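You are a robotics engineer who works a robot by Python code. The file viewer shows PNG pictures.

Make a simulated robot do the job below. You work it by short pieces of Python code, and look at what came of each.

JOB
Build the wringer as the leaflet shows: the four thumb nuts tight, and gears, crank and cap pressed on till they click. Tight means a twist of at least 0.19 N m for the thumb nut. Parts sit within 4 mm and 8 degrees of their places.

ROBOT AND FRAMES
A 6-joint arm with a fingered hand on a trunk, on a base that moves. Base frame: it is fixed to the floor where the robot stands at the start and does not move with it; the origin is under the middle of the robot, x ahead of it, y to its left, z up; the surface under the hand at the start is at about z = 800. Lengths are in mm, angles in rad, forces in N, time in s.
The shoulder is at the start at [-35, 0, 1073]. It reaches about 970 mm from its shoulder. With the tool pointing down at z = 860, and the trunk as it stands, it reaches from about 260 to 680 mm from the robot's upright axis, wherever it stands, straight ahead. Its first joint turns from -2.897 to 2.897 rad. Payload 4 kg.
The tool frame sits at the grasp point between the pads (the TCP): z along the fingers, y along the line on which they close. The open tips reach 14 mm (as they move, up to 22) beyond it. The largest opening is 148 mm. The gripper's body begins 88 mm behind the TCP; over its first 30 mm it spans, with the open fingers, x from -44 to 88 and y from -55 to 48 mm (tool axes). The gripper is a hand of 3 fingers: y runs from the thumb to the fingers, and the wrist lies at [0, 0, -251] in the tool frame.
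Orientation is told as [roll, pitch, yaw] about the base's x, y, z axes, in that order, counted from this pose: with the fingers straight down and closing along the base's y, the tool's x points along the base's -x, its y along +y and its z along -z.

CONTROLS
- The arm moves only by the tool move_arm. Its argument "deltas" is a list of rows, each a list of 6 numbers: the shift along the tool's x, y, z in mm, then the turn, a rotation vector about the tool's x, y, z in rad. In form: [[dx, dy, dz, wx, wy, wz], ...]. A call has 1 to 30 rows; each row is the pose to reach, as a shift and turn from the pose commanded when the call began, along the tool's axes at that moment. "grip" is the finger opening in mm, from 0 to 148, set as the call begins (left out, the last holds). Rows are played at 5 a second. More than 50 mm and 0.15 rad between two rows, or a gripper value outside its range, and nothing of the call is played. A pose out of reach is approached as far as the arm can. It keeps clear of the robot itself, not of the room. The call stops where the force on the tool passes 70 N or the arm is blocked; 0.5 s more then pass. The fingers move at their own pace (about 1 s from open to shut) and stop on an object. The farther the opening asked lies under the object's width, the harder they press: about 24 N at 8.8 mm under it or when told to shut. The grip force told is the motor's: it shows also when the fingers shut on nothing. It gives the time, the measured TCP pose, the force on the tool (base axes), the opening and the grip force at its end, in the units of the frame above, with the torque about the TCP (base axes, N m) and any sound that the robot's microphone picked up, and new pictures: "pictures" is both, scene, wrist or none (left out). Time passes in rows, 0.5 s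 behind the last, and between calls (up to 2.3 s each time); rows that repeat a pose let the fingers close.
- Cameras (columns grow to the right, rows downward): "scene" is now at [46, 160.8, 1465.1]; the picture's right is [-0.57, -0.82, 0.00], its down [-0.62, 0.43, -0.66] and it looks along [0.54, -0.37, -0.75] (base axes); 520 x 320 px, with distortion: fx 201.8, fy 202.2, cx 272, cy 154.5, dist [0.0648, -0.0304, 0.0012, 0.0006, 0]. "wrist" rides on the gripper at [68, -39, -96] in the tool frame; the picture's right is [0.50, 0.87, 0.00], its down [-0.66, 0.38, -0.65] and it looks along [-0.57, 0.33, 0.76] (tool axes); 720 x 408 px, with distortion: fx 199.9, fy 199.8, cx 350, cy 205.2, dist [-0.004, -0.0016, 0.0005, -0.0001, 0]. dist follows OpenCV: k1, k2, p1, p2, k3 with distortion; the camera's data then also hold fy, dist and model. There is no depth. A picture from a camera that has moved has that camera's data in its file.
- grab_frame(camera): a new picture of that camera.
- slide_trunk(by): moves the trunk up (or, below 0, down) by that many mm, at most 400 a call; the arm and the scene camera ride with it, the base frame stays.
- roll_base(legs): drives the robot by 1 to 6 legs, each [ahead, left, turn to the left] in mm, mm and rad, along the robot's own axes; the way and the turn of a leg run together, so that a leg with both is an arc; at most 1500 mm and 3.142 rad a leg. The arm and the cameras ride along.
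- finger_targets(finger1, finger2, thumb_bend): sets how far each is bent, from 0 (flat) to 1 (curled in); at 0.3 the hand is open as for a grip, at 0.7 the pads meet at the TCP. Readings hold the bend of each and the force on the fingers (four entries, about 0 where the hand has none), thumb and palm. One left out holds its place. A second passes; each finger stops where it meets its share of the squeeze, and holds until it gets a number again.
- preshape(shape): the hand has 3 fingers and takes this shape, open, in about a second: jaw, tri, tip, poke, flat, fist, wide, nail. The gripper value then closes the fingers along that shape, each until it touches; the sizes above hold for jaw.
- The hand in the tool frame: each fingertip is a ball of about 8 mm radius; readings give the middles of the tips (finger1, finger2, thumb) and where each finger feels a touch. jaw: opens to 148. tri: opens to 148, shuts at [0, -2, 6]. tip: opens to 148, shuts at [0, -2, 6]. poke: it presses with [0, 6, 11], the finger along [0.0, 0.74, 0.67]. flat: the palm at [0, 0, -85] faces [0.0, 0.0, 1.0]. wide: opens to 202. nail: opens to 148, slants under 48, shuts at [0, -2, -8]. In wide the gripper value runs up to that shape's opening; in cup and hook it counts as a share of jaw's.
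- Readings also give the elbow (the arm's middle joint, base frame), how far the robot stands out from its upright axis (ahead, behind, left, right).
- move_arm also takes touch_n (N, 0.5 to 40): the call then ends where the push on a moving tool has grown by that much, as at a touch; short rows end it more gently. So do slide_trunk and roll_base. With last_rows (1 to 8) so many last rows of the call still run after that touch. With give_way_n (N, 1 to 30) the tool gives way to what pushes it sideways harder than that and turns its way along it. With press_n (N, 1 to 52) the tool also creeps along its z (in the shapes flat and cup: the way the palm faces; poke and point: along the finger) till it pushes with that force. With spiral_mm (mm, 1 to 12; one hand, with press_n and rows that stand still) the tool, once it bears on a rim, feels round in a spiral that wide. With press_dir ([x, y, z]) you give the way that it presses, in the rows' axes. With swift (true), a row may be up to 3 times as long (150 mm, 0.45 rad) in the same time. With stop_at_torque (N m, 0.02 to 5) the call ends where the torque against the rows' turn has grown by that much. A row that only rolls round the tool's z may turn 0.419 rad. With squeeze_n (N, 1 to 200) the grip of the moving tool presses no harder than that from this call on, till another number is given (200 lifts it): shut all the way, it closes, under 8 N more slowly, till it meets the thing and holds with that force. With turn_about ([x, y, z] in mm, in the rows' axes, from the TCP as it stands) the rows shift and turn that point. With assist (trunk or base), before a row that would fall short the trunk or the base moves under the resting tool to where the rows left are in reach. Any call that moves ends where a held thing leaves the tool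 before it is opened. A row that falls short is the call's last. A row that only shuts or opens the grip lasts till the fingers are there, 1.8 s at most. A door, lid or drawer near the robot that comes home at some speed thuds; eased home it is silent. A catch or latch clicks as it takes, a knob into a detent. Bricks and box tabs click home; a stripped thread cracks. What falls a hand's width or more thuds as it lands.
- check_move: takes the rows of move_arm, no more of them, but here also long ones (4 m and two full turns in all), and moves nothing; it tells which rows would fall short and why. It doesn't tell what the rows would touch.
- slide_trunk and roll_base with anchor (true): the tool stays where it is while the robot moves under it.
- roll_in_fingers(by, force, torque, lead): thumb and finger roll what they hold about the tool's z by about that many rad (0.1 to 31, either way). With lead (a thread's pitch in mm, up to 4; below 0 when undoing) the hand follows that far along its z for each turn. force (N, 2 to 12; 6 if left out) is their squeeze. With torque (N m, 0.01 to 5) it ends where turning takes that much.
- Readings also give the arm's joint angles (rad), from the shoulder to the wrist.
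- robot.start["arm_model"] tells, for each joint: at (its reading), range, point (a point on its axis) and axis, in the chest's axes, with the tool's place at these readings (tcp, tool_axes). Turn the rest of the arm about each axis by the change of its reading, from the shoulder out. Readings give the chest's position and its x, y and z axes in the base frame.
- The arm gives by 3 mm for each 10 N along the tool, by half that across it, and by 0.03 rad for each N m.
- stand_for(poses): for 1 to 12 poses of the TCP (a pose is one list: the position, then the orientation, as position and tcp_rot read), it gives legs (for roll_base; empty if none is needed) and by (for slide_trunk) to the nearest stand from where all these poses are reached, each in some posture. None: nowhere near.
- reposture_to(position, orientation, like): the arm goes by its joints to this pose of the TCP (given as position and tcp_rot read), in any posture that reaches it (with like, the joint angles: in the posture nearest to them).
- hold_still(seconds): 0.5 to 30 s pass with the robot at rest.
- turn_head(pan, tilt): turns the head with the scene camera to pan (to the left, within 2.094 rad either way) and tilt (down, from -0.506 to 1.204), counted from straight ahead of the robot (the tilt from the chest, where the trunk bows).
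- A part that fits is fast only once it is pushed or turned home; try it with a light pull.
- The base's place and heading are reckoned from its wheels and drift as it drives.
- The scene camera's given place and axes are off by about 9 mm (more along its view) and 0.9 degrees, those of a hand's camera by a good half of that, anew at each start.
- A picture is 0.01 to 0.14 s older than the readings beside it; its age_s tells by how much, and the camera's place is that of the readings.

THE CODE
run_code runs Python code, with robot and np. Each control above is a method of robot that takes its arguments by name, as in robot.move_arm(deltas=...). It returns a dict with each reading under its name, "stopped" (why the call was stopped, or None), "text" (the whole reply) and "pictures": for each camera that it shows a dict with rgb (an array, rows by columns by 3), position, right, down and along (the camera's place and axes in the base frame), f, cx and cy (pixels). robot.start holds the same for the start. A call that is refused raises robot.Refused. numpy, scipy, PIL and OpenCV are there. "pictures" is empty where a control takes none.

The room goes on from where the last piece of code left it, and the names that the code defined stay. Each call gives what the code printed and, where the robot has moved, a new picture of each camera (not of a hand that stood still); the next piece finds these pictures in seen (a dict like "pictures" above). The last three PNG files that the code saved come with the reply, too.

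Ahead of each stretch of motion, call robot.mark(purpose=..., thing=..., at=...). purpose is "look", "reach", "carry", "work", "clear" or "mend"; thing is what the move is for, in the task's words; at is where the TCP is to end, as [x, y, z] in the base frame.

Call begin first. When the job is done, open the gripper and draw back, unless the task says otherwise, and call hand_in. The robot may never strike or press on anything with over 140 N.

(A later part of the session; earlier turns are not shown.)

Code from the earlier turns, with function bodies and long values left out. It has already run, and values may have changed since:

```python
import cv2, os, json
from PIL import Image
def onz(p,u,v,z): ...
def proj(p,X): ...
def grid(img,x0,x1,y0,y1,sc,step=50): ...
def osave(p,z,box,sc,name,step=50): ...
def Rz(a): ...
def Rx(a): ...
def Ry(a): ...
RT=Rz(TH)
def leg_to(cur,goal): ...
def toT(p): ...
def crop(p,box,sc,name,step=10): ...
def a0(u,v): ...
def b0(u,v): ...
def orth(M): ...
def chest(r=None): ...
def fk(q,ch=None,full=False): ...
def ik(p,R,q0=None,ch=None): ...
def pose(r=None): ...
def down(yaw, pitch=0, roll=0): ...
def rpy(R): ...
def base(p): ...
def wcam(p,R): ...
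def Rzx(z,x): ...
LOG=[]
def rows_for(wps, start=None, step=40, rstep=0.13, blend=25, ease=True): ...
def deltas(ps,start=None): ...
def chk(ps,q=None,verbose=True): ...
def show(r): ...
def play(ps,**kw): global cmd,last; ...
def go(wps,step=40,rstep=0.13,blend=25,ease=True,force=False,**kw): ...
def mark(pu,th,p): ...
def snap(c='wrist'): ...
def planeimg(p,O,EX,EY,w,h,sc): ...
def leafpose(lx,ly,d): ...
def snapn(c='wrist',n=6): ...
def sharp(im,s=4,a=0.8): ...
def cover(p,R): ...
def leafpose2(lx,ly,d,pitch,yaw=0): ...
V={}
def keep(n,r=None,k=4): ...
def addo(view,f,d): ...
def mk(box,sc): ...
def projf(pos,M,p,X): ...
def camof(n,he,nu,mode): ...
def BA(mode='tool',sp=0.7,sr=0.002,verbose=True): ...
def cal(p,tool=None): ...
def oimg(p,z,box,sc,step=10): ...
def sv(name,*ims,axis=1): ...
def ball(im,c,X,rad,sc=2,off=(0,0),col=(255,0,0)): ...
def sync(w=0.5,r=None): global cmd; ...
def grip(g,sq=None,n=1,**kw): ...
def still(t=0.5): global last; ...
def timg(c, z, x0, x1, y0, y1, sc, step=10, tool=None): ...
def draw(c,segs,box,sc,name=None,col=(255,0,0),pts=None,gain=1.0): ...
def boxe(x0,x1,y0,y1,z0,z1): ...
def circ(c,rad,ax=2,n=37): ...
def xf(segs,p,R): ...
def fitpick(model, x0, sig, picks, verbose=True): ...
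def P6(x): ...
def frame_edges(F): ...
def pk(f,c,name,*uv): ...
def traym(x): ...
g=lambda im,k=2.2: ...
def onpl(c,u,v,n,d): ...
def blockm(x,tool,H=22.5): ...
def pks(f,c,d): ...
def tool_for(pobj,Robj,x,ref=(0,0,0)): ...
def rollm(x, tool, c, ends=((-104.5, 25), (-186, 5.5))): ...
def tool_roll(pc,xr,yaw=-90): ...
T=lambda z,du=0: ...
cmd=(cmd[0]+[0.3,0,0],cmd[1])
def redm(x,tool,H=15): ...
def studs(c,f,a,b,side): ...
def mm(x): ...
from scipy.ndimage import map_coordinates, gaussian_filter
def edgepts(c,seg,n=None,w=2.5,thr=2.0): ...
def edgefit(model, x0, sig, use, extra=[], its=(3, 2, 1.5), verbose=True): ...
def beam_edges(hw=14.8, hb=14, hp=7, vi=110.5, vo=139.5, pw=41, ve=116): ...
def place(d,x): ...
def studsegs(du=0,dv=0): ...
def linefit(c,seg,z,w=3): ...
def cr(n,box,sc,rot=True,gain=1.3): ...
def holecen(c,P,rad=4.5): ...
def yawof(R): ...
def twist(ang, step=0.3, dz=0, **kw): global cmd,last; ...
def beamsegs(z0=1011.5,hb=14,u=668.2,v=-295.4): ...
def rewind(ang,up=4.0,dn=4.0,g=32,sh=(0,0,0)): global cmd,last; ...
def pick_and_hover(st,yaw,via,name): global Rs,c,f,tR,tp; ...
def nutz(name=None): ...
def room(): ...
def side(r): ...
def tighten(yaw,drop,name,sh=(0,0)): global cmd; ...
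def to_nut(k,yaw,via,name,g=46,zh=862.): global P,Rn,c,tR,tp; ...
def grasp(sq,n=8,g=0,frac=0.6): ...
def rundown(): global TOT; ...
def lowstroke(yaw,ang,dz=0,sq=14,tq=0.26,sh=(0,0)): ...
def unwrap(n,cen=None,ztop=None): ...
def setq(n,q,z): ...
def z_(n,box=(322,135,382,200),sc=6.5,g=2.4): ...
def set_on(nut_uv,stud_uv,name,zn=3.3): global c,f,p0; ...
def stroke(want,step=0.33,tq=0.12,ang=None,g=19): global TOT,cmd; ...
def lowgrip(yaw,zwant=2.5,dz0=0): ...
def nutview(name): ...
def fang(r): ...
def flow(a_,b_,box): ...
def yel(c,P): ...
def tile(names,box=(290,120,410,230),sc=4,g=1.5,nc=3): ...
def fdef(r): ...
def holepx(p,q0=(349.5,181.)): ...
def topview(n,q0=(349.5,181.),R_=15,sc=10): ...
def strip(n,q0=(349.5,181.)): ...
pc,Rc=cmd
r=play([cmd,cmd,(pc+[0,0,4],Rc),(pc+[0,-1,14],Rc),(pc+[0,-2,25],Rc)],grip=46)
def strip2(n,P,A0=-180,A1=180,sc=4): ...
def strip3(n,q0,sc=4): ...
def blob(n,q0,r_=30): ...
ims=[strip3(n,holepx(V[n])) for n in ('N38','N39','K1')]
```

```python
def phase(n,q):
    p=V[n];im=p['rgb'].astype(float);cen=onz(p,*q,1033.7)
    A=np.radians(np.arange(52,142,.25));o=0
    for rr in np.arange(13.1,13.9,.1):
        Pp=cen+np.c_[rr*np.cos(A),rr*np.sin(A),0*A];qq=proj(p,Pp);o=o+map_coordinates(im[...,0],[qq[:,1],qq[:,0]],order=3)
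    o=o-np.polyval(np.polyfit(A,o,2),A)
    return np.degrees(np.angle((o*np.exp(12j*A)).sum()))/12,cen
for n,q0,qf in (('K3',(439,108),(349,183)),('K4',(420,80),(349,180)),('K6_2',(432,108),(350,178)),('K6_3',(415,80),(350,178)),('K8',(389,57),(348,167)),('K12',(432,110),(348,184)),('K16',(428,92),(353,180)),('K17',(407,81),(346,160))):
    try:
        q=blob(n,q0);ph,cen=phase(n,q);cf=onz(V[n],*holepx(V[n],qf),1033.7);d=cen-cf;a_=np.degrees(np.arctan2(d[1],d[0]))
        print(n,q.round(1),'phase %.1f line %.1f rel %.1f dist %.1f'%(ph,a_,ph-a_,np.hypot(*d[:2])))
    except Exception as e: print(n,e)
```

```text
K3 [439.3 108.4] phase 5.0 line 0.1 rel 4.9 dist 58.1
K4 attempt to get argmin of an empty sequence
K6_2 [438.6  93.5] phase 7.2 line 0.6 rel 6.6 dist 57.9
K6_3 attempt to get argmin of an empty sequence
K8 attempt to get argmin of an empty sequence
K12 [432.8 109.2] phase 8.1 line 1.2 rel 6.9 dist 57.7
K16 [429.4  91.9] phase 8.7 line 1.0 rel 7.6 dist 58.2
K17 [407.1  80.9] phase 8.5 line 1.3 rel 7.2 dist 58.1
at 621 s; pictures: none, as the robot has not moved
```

```python
c=cal(V['K17']);PB=onz(c,407.06,80.88,1033.7);PF=onz(c,*holepx(V['K17'],(346,160)),1033.7);print(PB,PF,cmd[0],pose()[0])
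P=np.array([PB[0]-0.6,PB[1]+0.3,1036.9])
mark('reach','thumb nut',P)
r=go([(np.r_[P[:2],1058],down(-186)),(P,down(-186.5))],step=22,blend=8,grip=33)
z,q=nutz('K18');keep('K18');c=cal(V['K18']);rel=onz(c,*q,pose()[0][2]-3.1)-pose()[0];print('rel',rel.round(1))
Image.fromarray(tile(['K18','N26','K15'],sc=4,g=1.5)).save('a.png')
```

```text
[ 698.42  -416.013 1033.7  ] [ 640.595 -416.705 1033.7  ] [ 640.3 -419.3 1061.8] [ 641.036 -419.24  1061.3  ]
rows 5 ik err 0.0 margins [2.8  1.54 1.09 2.85 0.66 1.38] qend [0.05 0.51 0.   1.14 0.01 1.31 1.63]
t=622.9 p [ 699.9 -416.4 1036.8] rpy [  0.3   0.2 174.1] F [ 0.6  0.6 -0.3] M [-0.01 -0.03  0.02] open 32.9 gf 0.0 stop: None
    joints allow a turn about the tool's z of: [1.396, -4.538]
   hole px [351.06 183.4 ] -> nut top at tool z 2.3
K18 cam in tool [ 68.1 -39.1 -96. ] tips [[22.3, 12.2, 6.0], [-20.9, 11.4, 6.1], [0.1, -23.8, 5.7]] [0.61, 0.61, 0.61]
rel [-0.1 -1.2 -3.1]
at 623 s; pictures: scene, wrist, a.png
```

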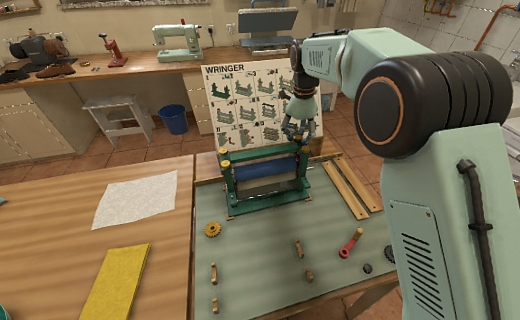

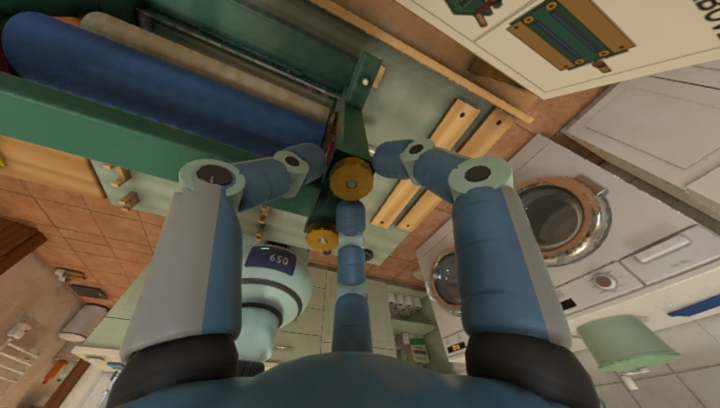

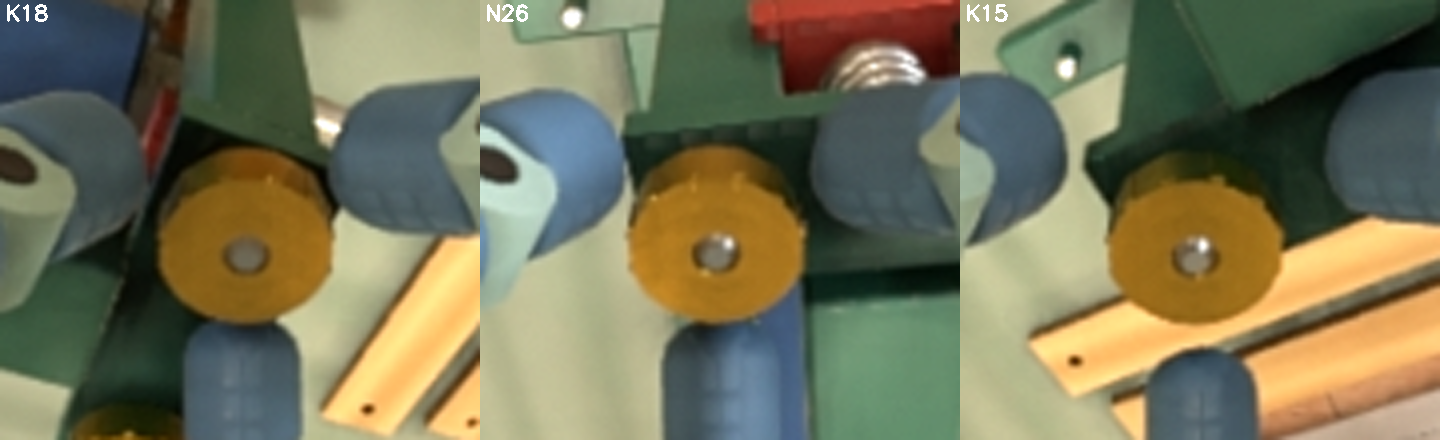

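```python
mark('work','thumb nut',cmd[0])
pc=(cmd[0]+[0,-1.0,0.2],cmd[1])
r=play([pc]*4,grip=0,squeeze_n=17);print(fdef(r),r['finger forces']);nutz('K19')
if abs(fdef(r)).max()<2.5:
    r=twist(0.28,0.056,stop_at_torque=0.24);print(r['moment'],fdef(r))
nutz('K20');Image.fromarray(tile(['K18','K19','K20'],sc=4,g=1.5)).save('a.png')
```

```text
t=624.1 p [ 700. -417. 1038.] rpy [  0.3   0.2 174.1] F [-0.1 -0.4  0.8] M [-0.03 -0.    0.  ] open 22.8 gf 12.1 stop: None
    mean force: [-0.86, -0.42, 0.3]
    touch: [[10.8, 6.8, 5.2], [-11.1, 5.8, 5.9], [0.2, -13.0, 4.3]]
    joints allow a turn about the tool's z of: [1.396, -4.538]
[ 0.3  1.1 -0.1] [10.0, 11.5, 0.0, 0.0, 9.9, 0.0]
   hole px [348.59 182.96] -> nut top at tool z 2.7
t=625.6 p [ 699.  -416.7 1037.6] rpy [ -0.1   0.3 158.2] F [-2.4  0.7 -0.1] M [-0.02  0.03  0.21] open 22.7 gf 17.0 stop: None
    touch: [[12.2, 5.1, 4.4], [-10.2, 6.4, 4.2], [1.3, -12.9, 5.7]]
    joints allow a turn about the tool's z of: [1.047, -4.887]
   yaw 158.2 tips [[16.7, 5.8, 4.7], [-12.2, 11.9, 4.3], [-0.1, -18.7, 5.2]] ff [16.0, 16.1, 0.0, 0.1, 16.7, 0.1] q7 1.892
[-0.03, 0.02, 0.21] [-3.3 -4.2 -0.1]
   hole px [349.47 182.15] -> nut top at tool z 3.5
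at 626 s; pictures: scene, wrist, a.png
```

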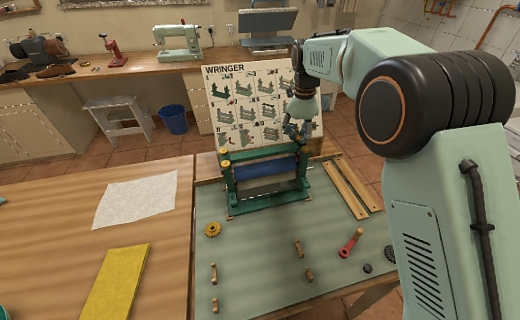

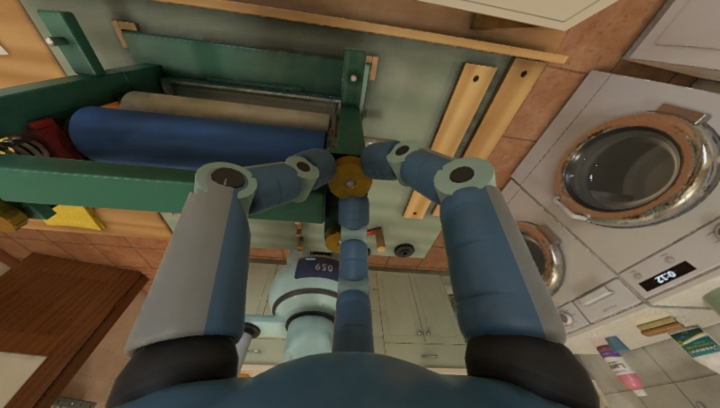

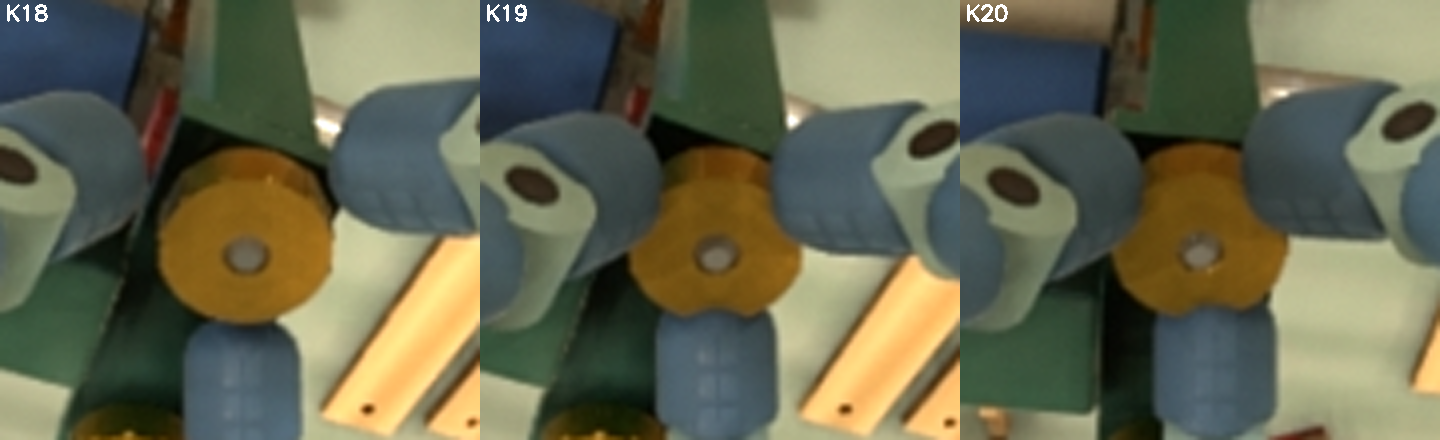

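```python
for k in range(2):
    r=twist(0.05,0.05);print(r['moment'],fdef(r));nutz('K2%d'%(k+1))
    if r['moment'][2]>0.255 or fdef(r).max()>3: break
Image.fromarray(np.concatenate([strip3(n,holepx(V[n])) for n in ['K18','K19','K20','K21']+(['K22'] if k else [])],0)).save('a.png')
```

```text
t=626.3 p [ 698.4 -416.7 1037.3] rpy [ -0.1   0.4 155.4] F [-0.1 -1.3 -0.1] M [-0.02  0.06  0.17] open 22.3 gf 17.3 stop: None
    touch: [[9.7, 4.6, 4.5], [-11.6, 6.2, 6.0], [-0.7, -12.9, 4.1]]
    joints allow a turn about the tool's z of: [1.047, -4.887]
   yaw 155.4 tips [[15.1, 5.7, 5.7], [-14.6, 10.9, 5.9], [-0.1, -18.7, 5.2]] ff [14.4, 19.7, 0.1, 0.1, 14.2, 0.0] q7 1.941
[-0.04, 0.05, 0.17] [-2.6 -2.1 -0.1]
   hole px [348.1  183.84] -> nut top at tool z 1.9
t=626.8 p [ 700.5 -417.1 1037.9] rpy [  0.    0.3 152.5] F [ 3.3 -2.4  0.1] M [-0.02  0.06  0.2 ] open 22.3 gf 16.6 stop: None
    touch: [[10.4, 5.2, 4.1], [-11.8, 7.2, 6.1], [-1.0, -12.9, 5.6]]
    joints allow a turn about the tool's z of: [0.873, -4.887]
   yaw 152.5 tips [[15.1, 5.7, 5.7], [-14.6, 10.9, 5.9], [-0.1, -18.7, 5.2]] ff [14.8, 20.9, 0.1, 0.1, 16.1, 0.0] q7 1.99
[-0.04, 0.05, 0.2] [-2.6 -2.1 -0.1]
   hole px [346.85 184.16] -> nut top at tool z 1.6
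at 627 s; pictures: scene, wrist, a.png
```

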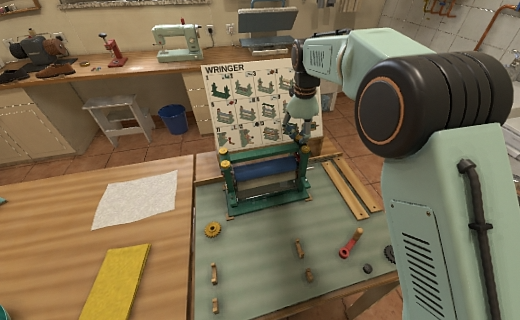

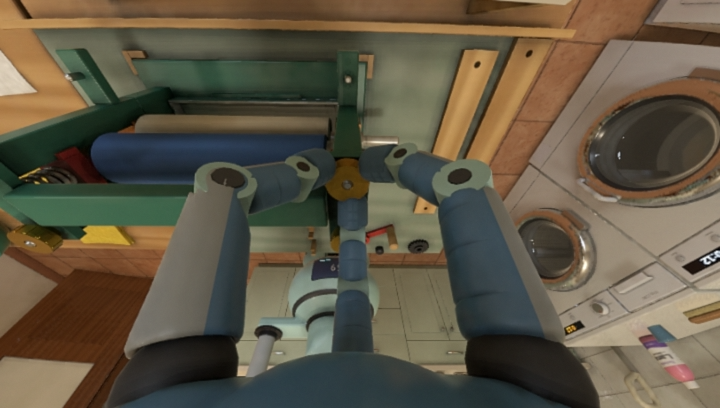

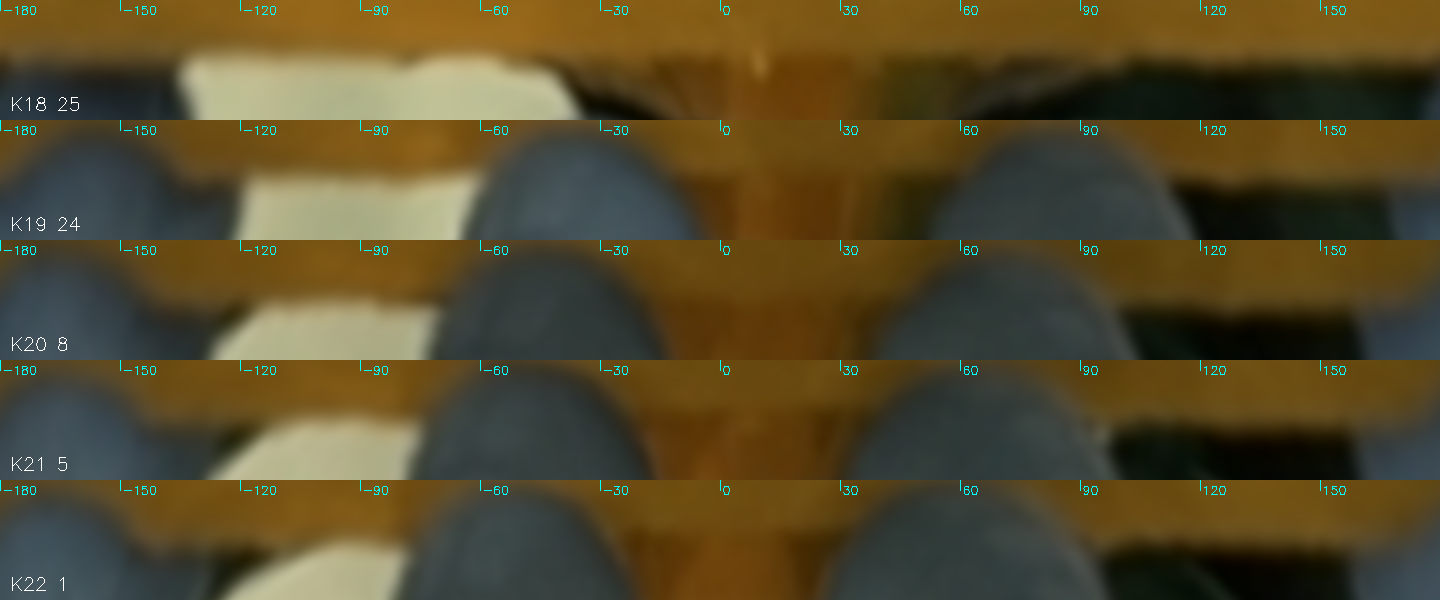

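```python
nm=[]
for k in range(4):
    r=twist(0.1,0.1);print('>>>',r['moment'],fdef(r));nm.append('K2%d'%(k+3));nutz(nm[-1])
    if r['moment'][2]>0.27 or fdef(r).max()>3: break
Image.fromarray(np.concatenate([strip3(n,holepx(V[n])) for n in ['K19','K22']+nm],0)).save('a.png')
```

```text
t=627.5 p [ 697.3 -417.  1038.8] rpy [  0.    0.2 146.6] F [-3.7  0.8  1.3] M [-0.03 -0.    0.09] open 22.8 gf 17.1 stop: None
    touch: [[-2.9, 10.5, 4.5], [-10.8, 5.6, 5.1], [-1.0, -15.3, 5.2]]
    joints allow a turn about the tool's z of: [0.873, -5.061]
   yaw 146.6 tips [[-3.3, 14.8, -2.2], [-13.4, 8.7, 5.1], [0.2, -21.0, 5.2]] ff [11.9, 14.7, 0.0, 0.0, 17.6, 0.0] q7 2.091
>>> [-0.03, -0.01, 0.09] [14.5 -0.8  0.2]
   hole px [346.15 180.94] -> nut top at tool z 4.6
at 627 s; pictures: scene, wrist, a.png
```

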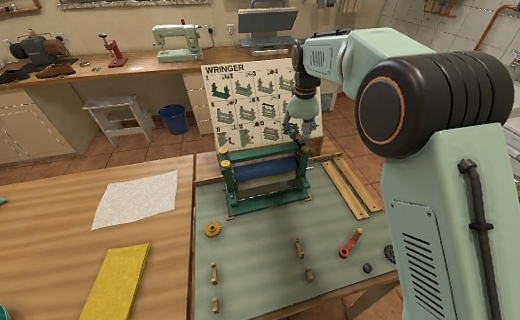

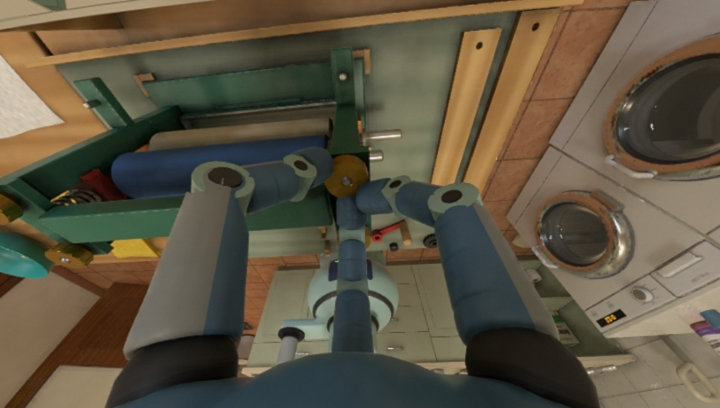

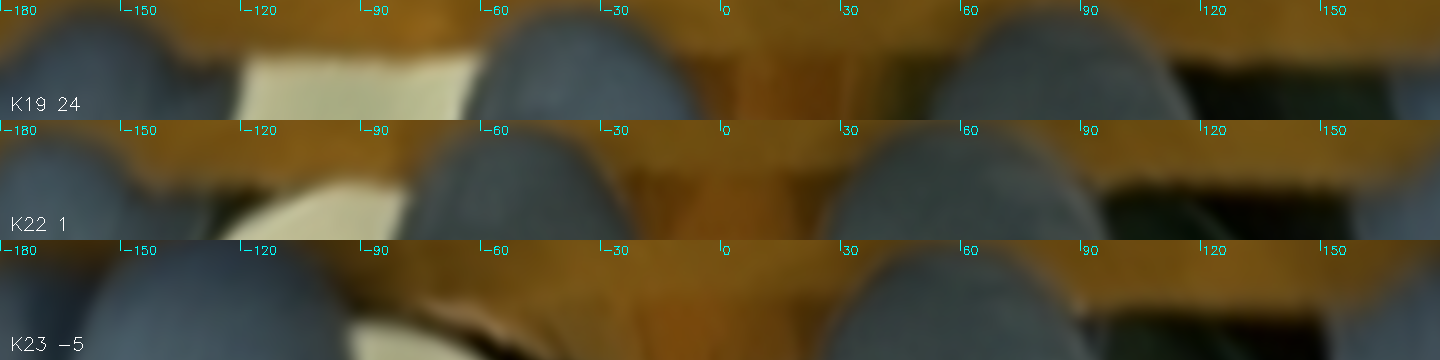

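```python
mark('mend','thumb nut',cmd[0])
pc,Rc=cmd
r=play([cmd,cmd,cmd]+rows_for([(pc,down(-180))],cmd,40,.145,ease=False),grip=42);print(r['fingertips'])
z,q=nutz('K24');keep('K24')
Image.fromarray(np.concatenate([strip3(n,holepx(V[n])) for n in ['K18','K23','K24']],0)).save('a.png')
Image.fromarray(tile(['K18','K23','K24'],sc=4,g=1.5)).save('b.png')
```

```text
t=630.7 p [ 699.4 -417.4 1038.5] rpy [   0.2    0.2 -179.5] F [ 0.5 -0.5  0.1] M [ 0.01 -0.01 -0.04] open 42.8 gf 0.1 stop: None
    joints allow a turn about the tool's z of: [1.396, -4.363]
[[25.2, 13.8, 6.3], [-25.5, 13.9, 6.3], [-0.2, -29.0, 6.5]]
   hole px [349.16 183.18] -> nut top at tool z 2.5
K24 cam in tool [ 68.  -39.1 -95.2] tips [[25.2, 13.8, 6.3], [-25.5, 13.9, 6.3], [-0.2, -29.0, 6.5]] [0.59, 0.58, 0.58]
at 631 s; pictures: scene, wrist, a.png, b.png
```

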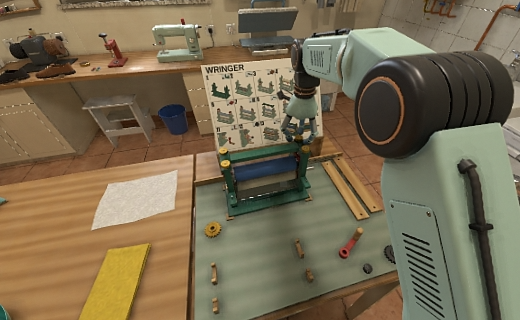

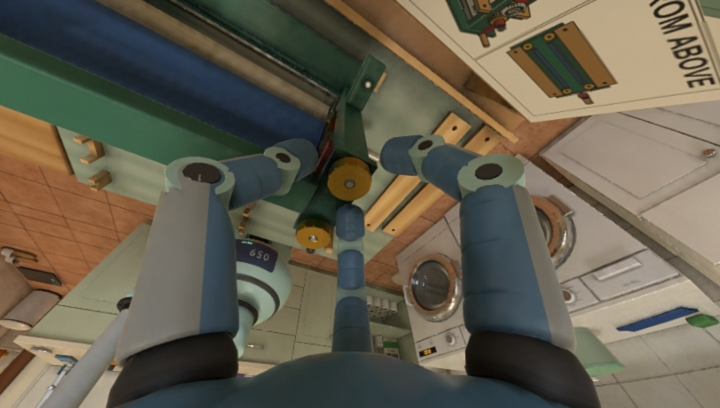

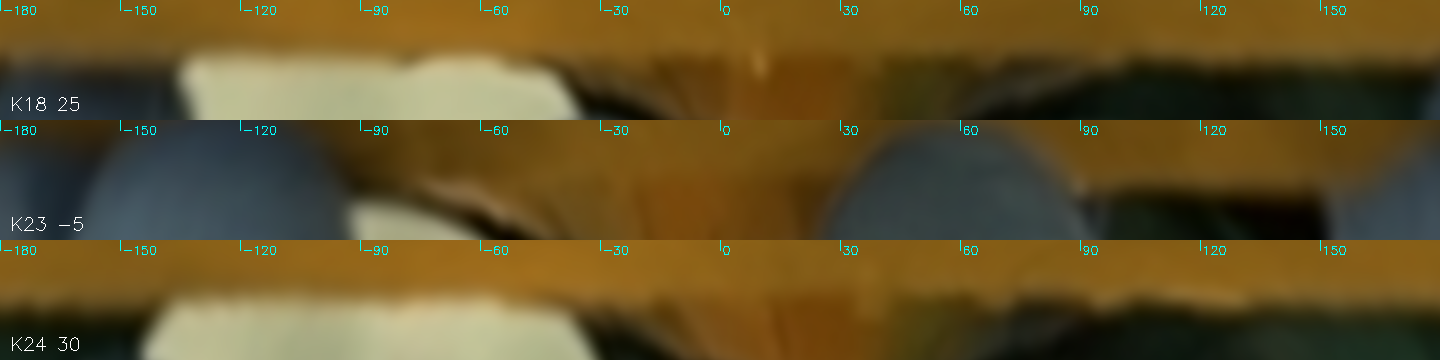

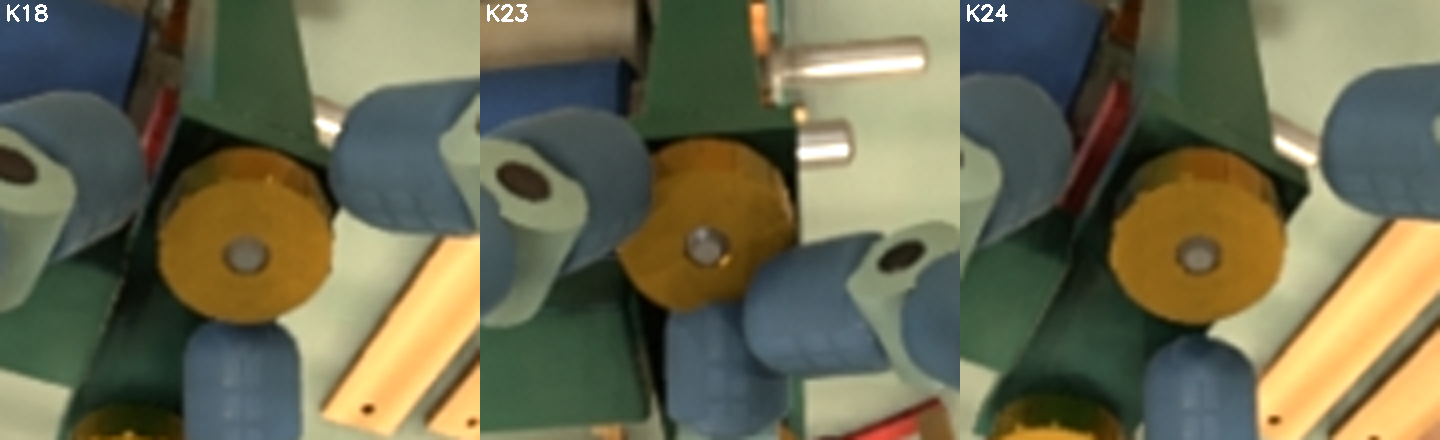

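```python
for r in LOG:
    if any(abs(r['time']-t)<.06 for t in (323.6,326.6,327.1,327.9,328.4,392.2,395.8,396.3,492.4,492.9,608.2,625.6,626.3,626.8)):
        p,R=pose(r)
        print(r['time'],'yaw %.0f'%yawof(R),'Mz',r['moment'][2],'gf',r['grip_force'],'tang',fdef(r),'ff',r['finger forces'],'Ftool',(R.T@RT.T@np.array(r['contact_force'])).round(1),[l for l in r['text'].split('\n') if l.startswith('touch')],r['bend'])
ims=[strip3(n,holepx(V[n])) for n in ['N14','N15','N16','N26','N26b','K10','K11','K12']]
Image.fromarray(np.concatenate(ims,0)).save('a.png')
```

```text
323.6 yaw -70 Mz -0.03 gf 13.9 tang [0.1 0.5 0.4] ff [12.3, 12.7, 0.0, 0.0, 14.1, 0.0] Ftool [-0.  -0.6 -0.7] ['touch: [[11.7, 6.8, 5.8], [-10.2, 6.0, 5.6], [-0.5, -12.8, 6.2]]'] [0.65, 0.65, 0.64]
326.6 yaw -90 Mz 0.22 gf 20.2 tang [-1.8 -1.8  0.4] ff [20.0, 19.6, 0.0, 0.0, 21.3, 0.1] Ftool [-2.3 -0.8 -0.2] ['touch: [[12.2, 6.2, 5.5], [-9.7, 7.1, 5.6], [1.1, -13.4, 6.2]]'] [0.65, 0.66, 0.65]
327.1 yaw -90 Mz 0.25 gf 19.6 tang [-1.8 -1.1  0.4] ff [19.6, 19.8, 0.1, 0.0, 21.4, 0.1] Ftool [-0.  -0.2 -0.7] ['touch: [[11.4, 5.1, 6.2], [-10.1, 5.3, 5.5], [1.1, -13.2, 6.4]]'] [0.65, 0.66, 0.65]
327.9 yaw -93 Mz 0.27 gf 19.9 tang [-1.8 -1.1  0.4] ff [19.8, 20.0, 0.0, 0.1, 21.4, 0.0] Ftool [-0.8 -0.3  0.1] ['touch: [[10.7, 7.4, 6.2], [-9.9, 5.9, 6.1], [1.3, -12.6, 6.7]]'] [0.65, 0.66, 0.65]
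328.4 yaw -93 Mz 0.32 gf 19.9 tang [-1.8 -1.1  0.4] ff [19.8, 20.3, 0.1, 0.1, 21.1, 0.0] Ftool [-0.6 -0.7 -0.4] ['touch: [[11.0, 7.2, 6.2], [-10.1, 5.7, 6.4], [0.8, -13.5, 6.1]]'] [0.65, 0.66, 0.65]
392.2 yaw -125 Mz 0.01 gf 13.8 tang [ 0.8 -0.1 -0. ] ff [12.8, 12.1, 0.0, 0.0, 13.6, 0.1] Ftool [ 0.1 -2.   0.8] ['touch: [[10.9, 6.4, 5.7], [-10.7, 5.9, 4.8], [0.4, -13.1, 5.2]]'] [0.65, 0.65, 0.64]
395.8 yaw -147 Mz 0.29 gf 20.6 tang [-0.9 -0.1 -0. ] ff [19.2, 19.7, 0.1, 0.0, 20.5, 0.1] Ftool [-0.5  0.4  1.5] ['touch: [[10.7, 6.7, 5.6], [-10.9, 5.8, 4.8], [0.5, -13.0, 5.8]]'] [0.65, 0.65, 0.64]
396.3 yaw -147 Mz 0.27 gf 20.0 tang [-0.9 -0.1 -0. ] ff [19.3, 19.7, 0.1, 0.0, 20.6, 0.1] Ftool [-1.   0.8  0.3] ['touch: [[10.4, 5.8, 6.7], [-11.7, 5.6, 4.0], [1.1, -13.2, 5.6]]'] [0.65, 0.65, 0.64]
492.4 yaw 127 Mz 0.24 gf 13.7 tang [ 0.9 -1.4  0.2] ff [15.1, 12.4, 0.0, 0.1, 12.9, 0.0] Ftool [-1.2 -0.8  0. ] ['touch: [[10.6, 7.5, 5.1], [-10.8, 7.1, 5.9], [1.0, -11.8, 4.6]]'] [0.65, 0.65, 0.64]
492.9 yaw 127 Mz 0.22 gf 13.6 tang [ 0.9 -1.4  0.2] ff [15.1, 12.4, 0.0, 0.0, 12.9, 0.0] Ftool [-0.2 -0.4  0.6] ['touch: [[11.5, 7.7, 5.3], [-11.1, 7.7, 5.2], [1.4, -12.4, 5.1]]'] [0.65, 0.65, 0.64]
608.2 yaw -166 Mz 0.25 gf 14.7 tang [-2.6 -3.7 -0. ] ff [13.0, 17.9, 0.0, 0.1, 14.8, 0.1] Ftool [ 4.8 -1.3 -0.2] ['touch: [[10.3, 5.1, 4.2], [-11.7, 8.1, 5.1], [-0.6, -13.0, 4.9]]'] [0.66, 0.65, 0.64]
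625.6 yaw 158 Mz 0.21 gf 17.0 tang [-3.3 -4.2 -0.1] ff [16.0, 16.1, 0.0, 0.1, 16.7, 0.1] Ftool [-2.5  0.2  0.1] ['touch: [[12.2, 5.1, 4.4], [-10.2, 6.4, 4.2], [1.3, -12.9, 5.7]]'] [0.65, 0.65, 0.63]
626.3 yaw 155 Mz 0.17 gf 17.3 tang [-2.6 -2.1 -0.1] ff [14.4, 19.7, 0.1, 0.1, 14.2, 0.0] Ftool [0.5 1.2 0.1] ['touch: [[9.7, 4.6, 4.5], [-11.6, 6.2, 6.0], [-0.7, -12.9, 4.1]]'] [0.66, 0.65, 0.64]
626.8 yaw 152 Mz 0.2 gf 16.6 tang [-2.6 -2.1 -0.1] ff [14.8, 20.9, 0.1, 0.1, 16.1, 0.0] Ftool [ 4.   0.6 -0.1] ['touch: [[10.4, 5.2, 4.1], [-11.8, 7.2, 6.1], [-1.0, -12.9, 5.6]]'] [0.66, 0.64, 0.63]
at 631 s; pictures: a.png
```

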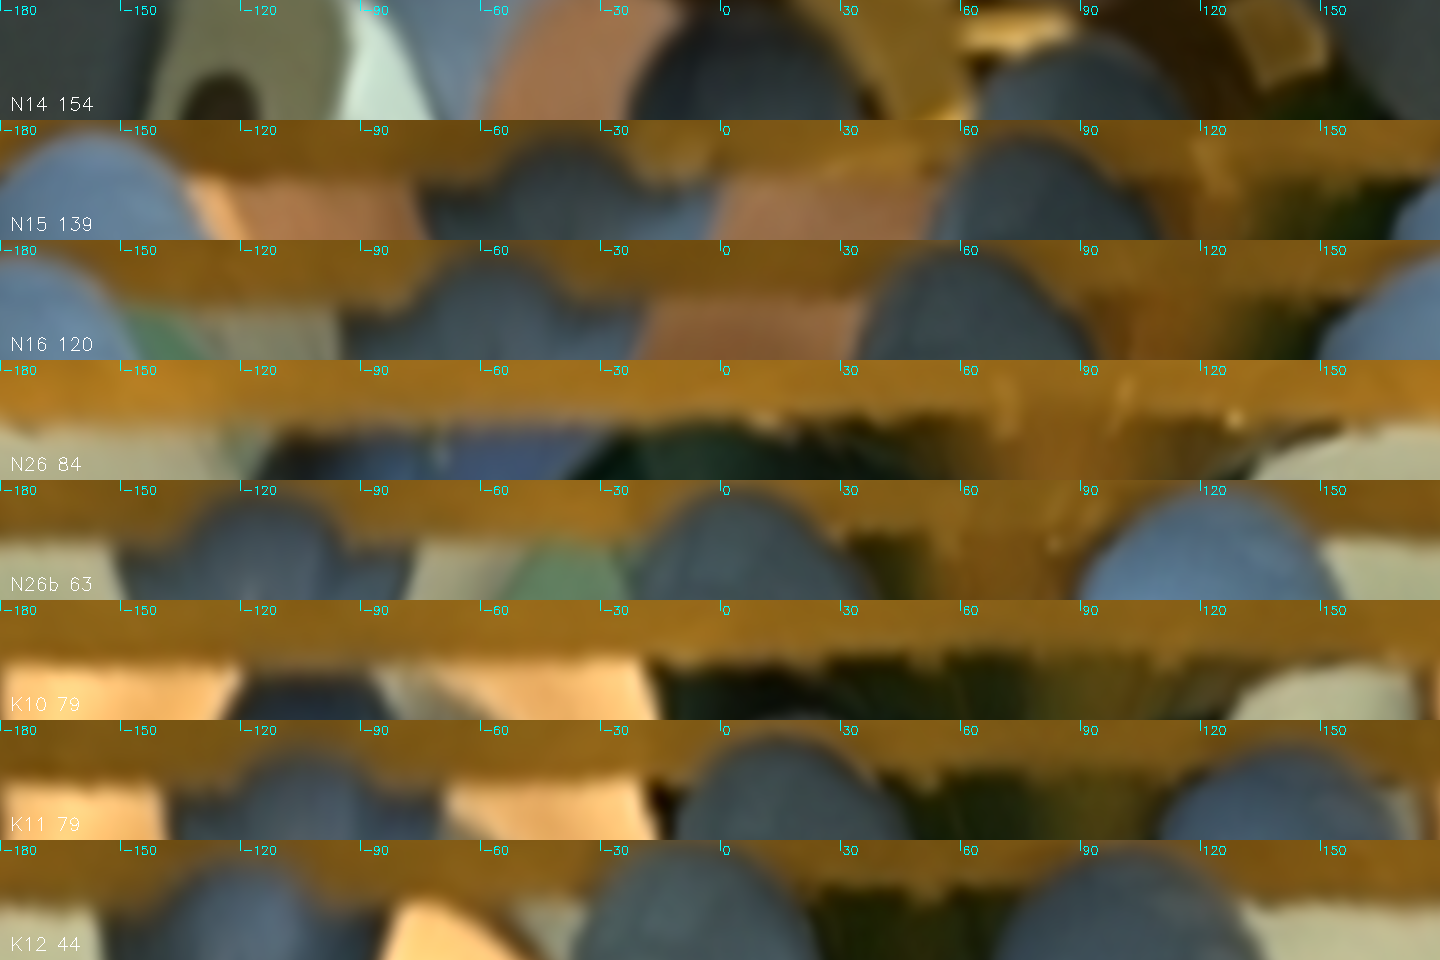

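```python
mark('work','thumb nut',cmd[0])
r=robot.roll_in_fingers(by=0.6,force=12,torque=0.26,lead=1.0);last=r;LOG.append(r);show(r);cmd=pose(r);print(r['fingertips'],r['finger forces'])
z,q=nutz('K25');keep('K25')
Image.fromarray(np.concatenate([strip3(n,holepx(V[n])) for n in ['K18','K24','K25']],0)).save('a.png')
Image.fromarray(tile(['K18','K24','K25'],sc=4,g=1.5)).save('b.png')
```

```text
t=637.5 p [ 698.9 -415.3 1037.8] rpy [  0.1   0.5 145.9] F [ 0.8 -0.6  0. ] M [ 0.01 -0.02 -0.02] open 30.3 gf 0.2 stop: None
    mean force: [0.72, -0.27, -0.05]
    fingers rolled: 0.593
    strokes: 1
[[19.5, 11.5, 6.1], [-20.0, 11.7, 6.3], [0.2, -23.5, 5.4]] [0.1, 0.1, 0.1, 0.1, 0.0, 0.0]
   hole px [348.89 182.6 ] -> nut top at tool z 3.0
K25 cam in tool [ 69.7 -37.3 -95.7] tips [[19.5, 11.5, 6.1], [-20.0, 11.7, 6.3], [0.2, -23.5, 5.4]] [0.62, 0.62, 0.62]
at 638 s; pictures: scene, wrist, a.png, b.png
```

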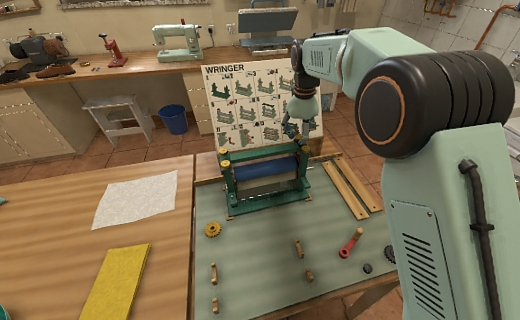

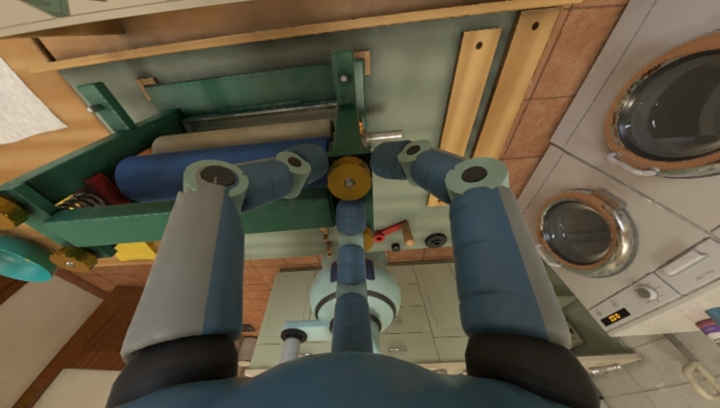

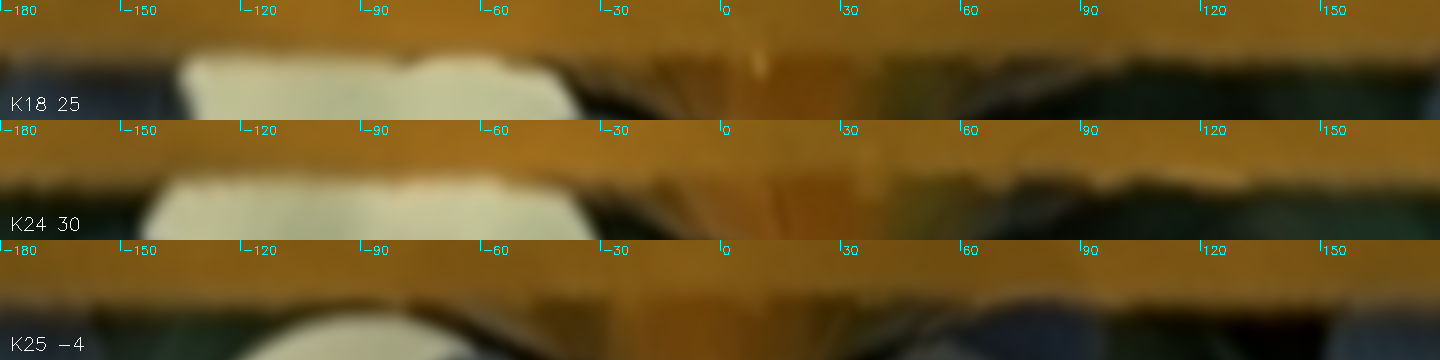

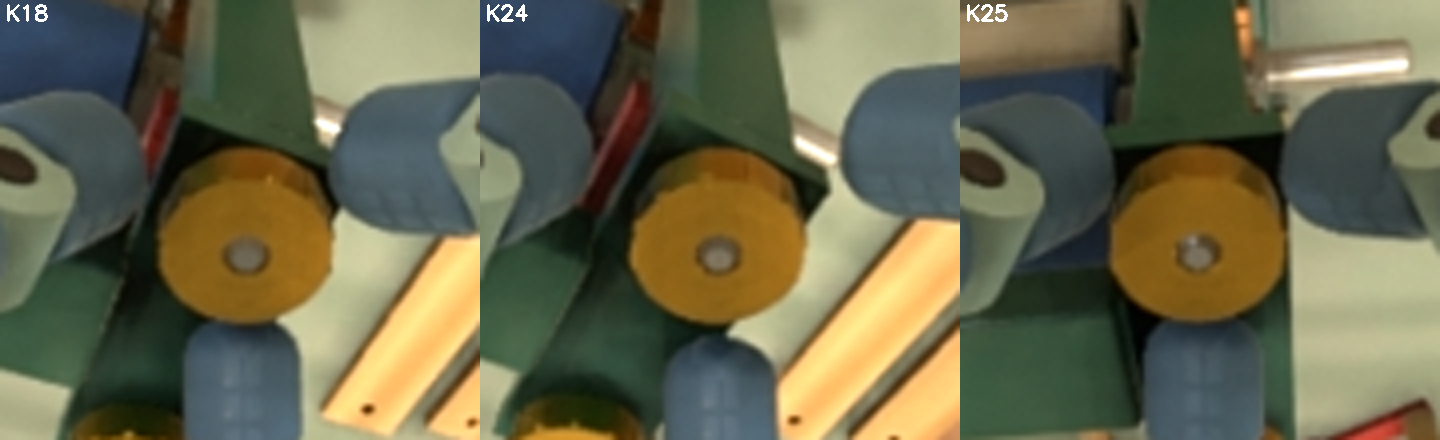

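```python
V['K25']['rgb']=snapn('wrist',24)['rgb']
def strip4(n,q=None,A0=-120,A1=120,sc=6,g=3.0):
    p=V[n];im=p['rgb'].astype(float);q=holepx(p) if q is None else q
    cen=onz(p,*q,1033.7);cd=np.degrees(np.arctan2(*(p['position']-cen)[[1,0]]))
    A=np.radians(np.arange(A0,A1,1/sc));out=[]
    rows=[(rr,0) for rr in np.arange(11,14.5,.05)]+[(13.0,-d) for d in np.arange(0,9,.1)]
    for rr,dz in rows:
        Pp=cen+np.c_[rr*np.cos(A),rr*np.sin(A),dz+0*A];qq=proj(p,Pp)
        out.append(np.stack([map_coordinates(im[...,k],[qq[:,1],qq[:,0]],order=3) for k in range(3)],1))
    im=np.clip((np.array(out)-30)*g,0,255).astype(np.uint8).copy()
    for a_ in range(A0,A1,10): 
        x=(a_-A0)*sc;cv2.line(im,(x,0),(x,10),(0,255,255),1)
        if a_%30==0: cv2.putText(im,str(a_),(x+2,22),0,.4,(0,0,255),1)
    cv2.putText(im,n+' %.0f'%cd,(10,150),0,.6,(255,255,255),1)
    return im
Image.fromarray(np.concatenate([strip4(n,g=2.3) for n in ['K1','K18','K23','K24','K25']],0)).save('a.png')
```

```text
at 638 s; pictures: a.png
```

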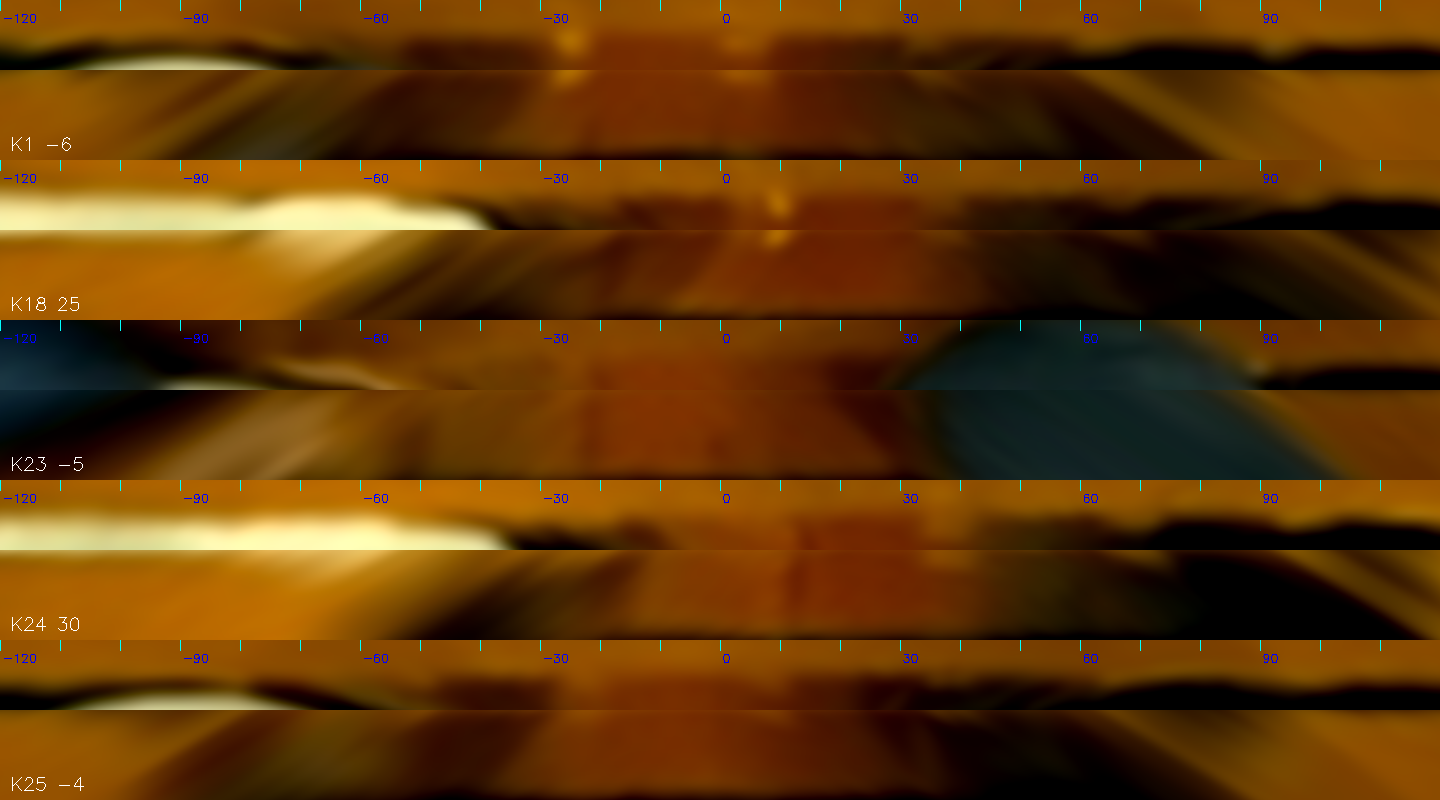

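```python
r=grip(0,22,n=3);print(fdef(r))
if abs(fdef(r)).max()<2.5:
    r=twist(0.21,0.105);print('>>>',r['moment'],fdef(r),r['grip_force'])
nutz('K26');V['K26']['rgb']=snapn('wrist',10)['rgb']
Image.fromarray(np.concatenate([strip4(n,g=2.3) for n in ['K1','K25','K26']],0)).save('a.png')
```

```text
t=638.8 p [ 699.1 -417.  1036.6] rpy [  0.1   0.3 145.8] F [-1.   0.5 -0.6] M [ 0.02 -0.01 -0.02] open 21.4 gf 15.2 stop: None
    mean force: [-0.14, 0.35, 0.41]
    touch: [[10.8, 6.0, 5.1], [-11.3, 6.9, 6.1], [-0.4, -13.0, 5.2]]
    joints allow a turn about the tool's z of: [0.873, -5.061]
   tips [[15.3, 9.0, 5.1], [-14.8, 8.7, 5.8], [-0.3, -18.3, 5.1]] ff [13.9, 14.9, 0.0, 0.0, 14.4, 0.0] [0.65, 0.65, 0.64]
[ 0.1 -0.1 -0.3]
t=639.7 p [ 699.  -416.3 1036. ] rpy [  0.1   0.3 134.1] F [-1.3  1.1  0.4] M [0.04 0.01 0.09] open 21.5 gf 22.2 stop: None
    touch: [[11.6, 4.8, 4.9], [-9.5, 8.1, 6.2], [0.6, -13.0, 6.3]]
    joints allow a turn about the tool's z of: [0.698, -5.236]
   yaw 134.1 tips [[17.0, 7.2, 5.4], [-13.6, 11.4, 5.3], [-0.1, -17.6, 5.1]] ff [17.4, 16.3, 0.0, 0.0, 17.5, 0.0] q7 2.314
>>> [0.04, 0.02, 0.09] [-2.3 -3.1 -0.1] 22.2
   hole px [349.97 182.33] -> nut top at tool z 3.3
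at 640 s; pictures: scene, wrist, a.png
```

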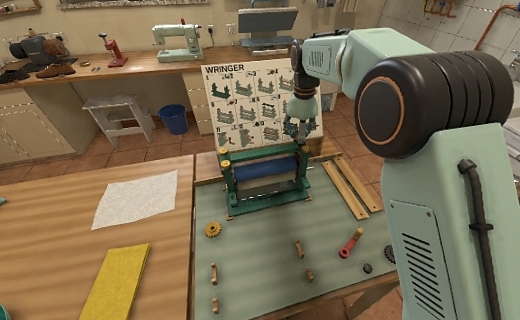

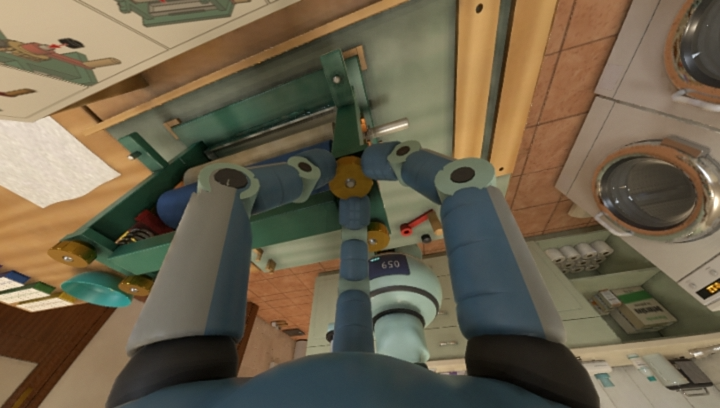

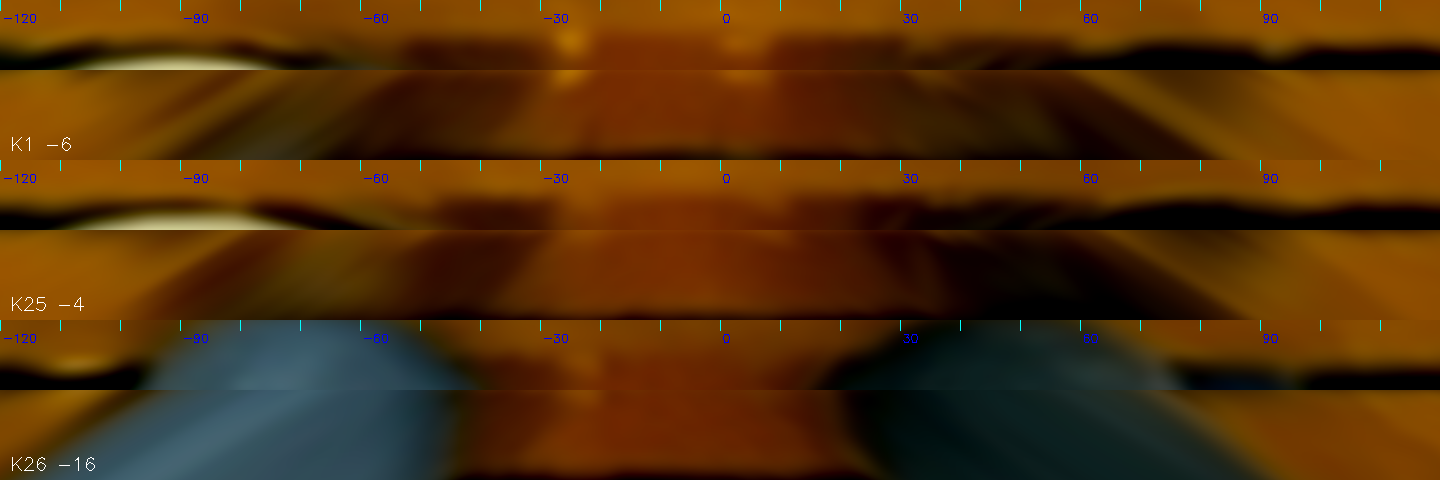

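```python
r=twist(0.15,0.15);print('>>>',r['moment'],fdef(r),r['grip_force'])
nutz('K27');V['K27']['rgb']=snapn('wrist',10)['rgb']
Image.fromarray(np.concatenate([strip4(n,g=2.3) for n in ['K25','K26','K27']],0)).save('a.png')
```

```text
t=640.4 p [ 698.8 -415.9 1035.7] rpy [ -0.2   0.6 125.5] F [0.  2.4 0. ] M [ 0.02 -0.04  0.25] open 21.6 gf 21.3 stop: None
    touch: [[13.1, 3.8, 4.3], [-9.1, 7.1, 5.4], [0.9, -13.1, 4.8]]
    joints allow a turn about the tool's z of: [0.524, -5.411]
   yaw 125.5 tips [[17.4, 6.4, 5.0], [-11.9, 11.2, 4.9], [-0.1, -17.6, 5.1]] ff [21.9, 19.4, 0.0, 0.1, 24.1, 0.0] q7 2.463
>>> [0.03, -0.03, 0.25] [-3.2 -3.7 -0.1] 21.3
   hole px [350.36 182.11] -> nut top at tool z 3.5
at 640 s; pictures: scene, wrist, a.png
```

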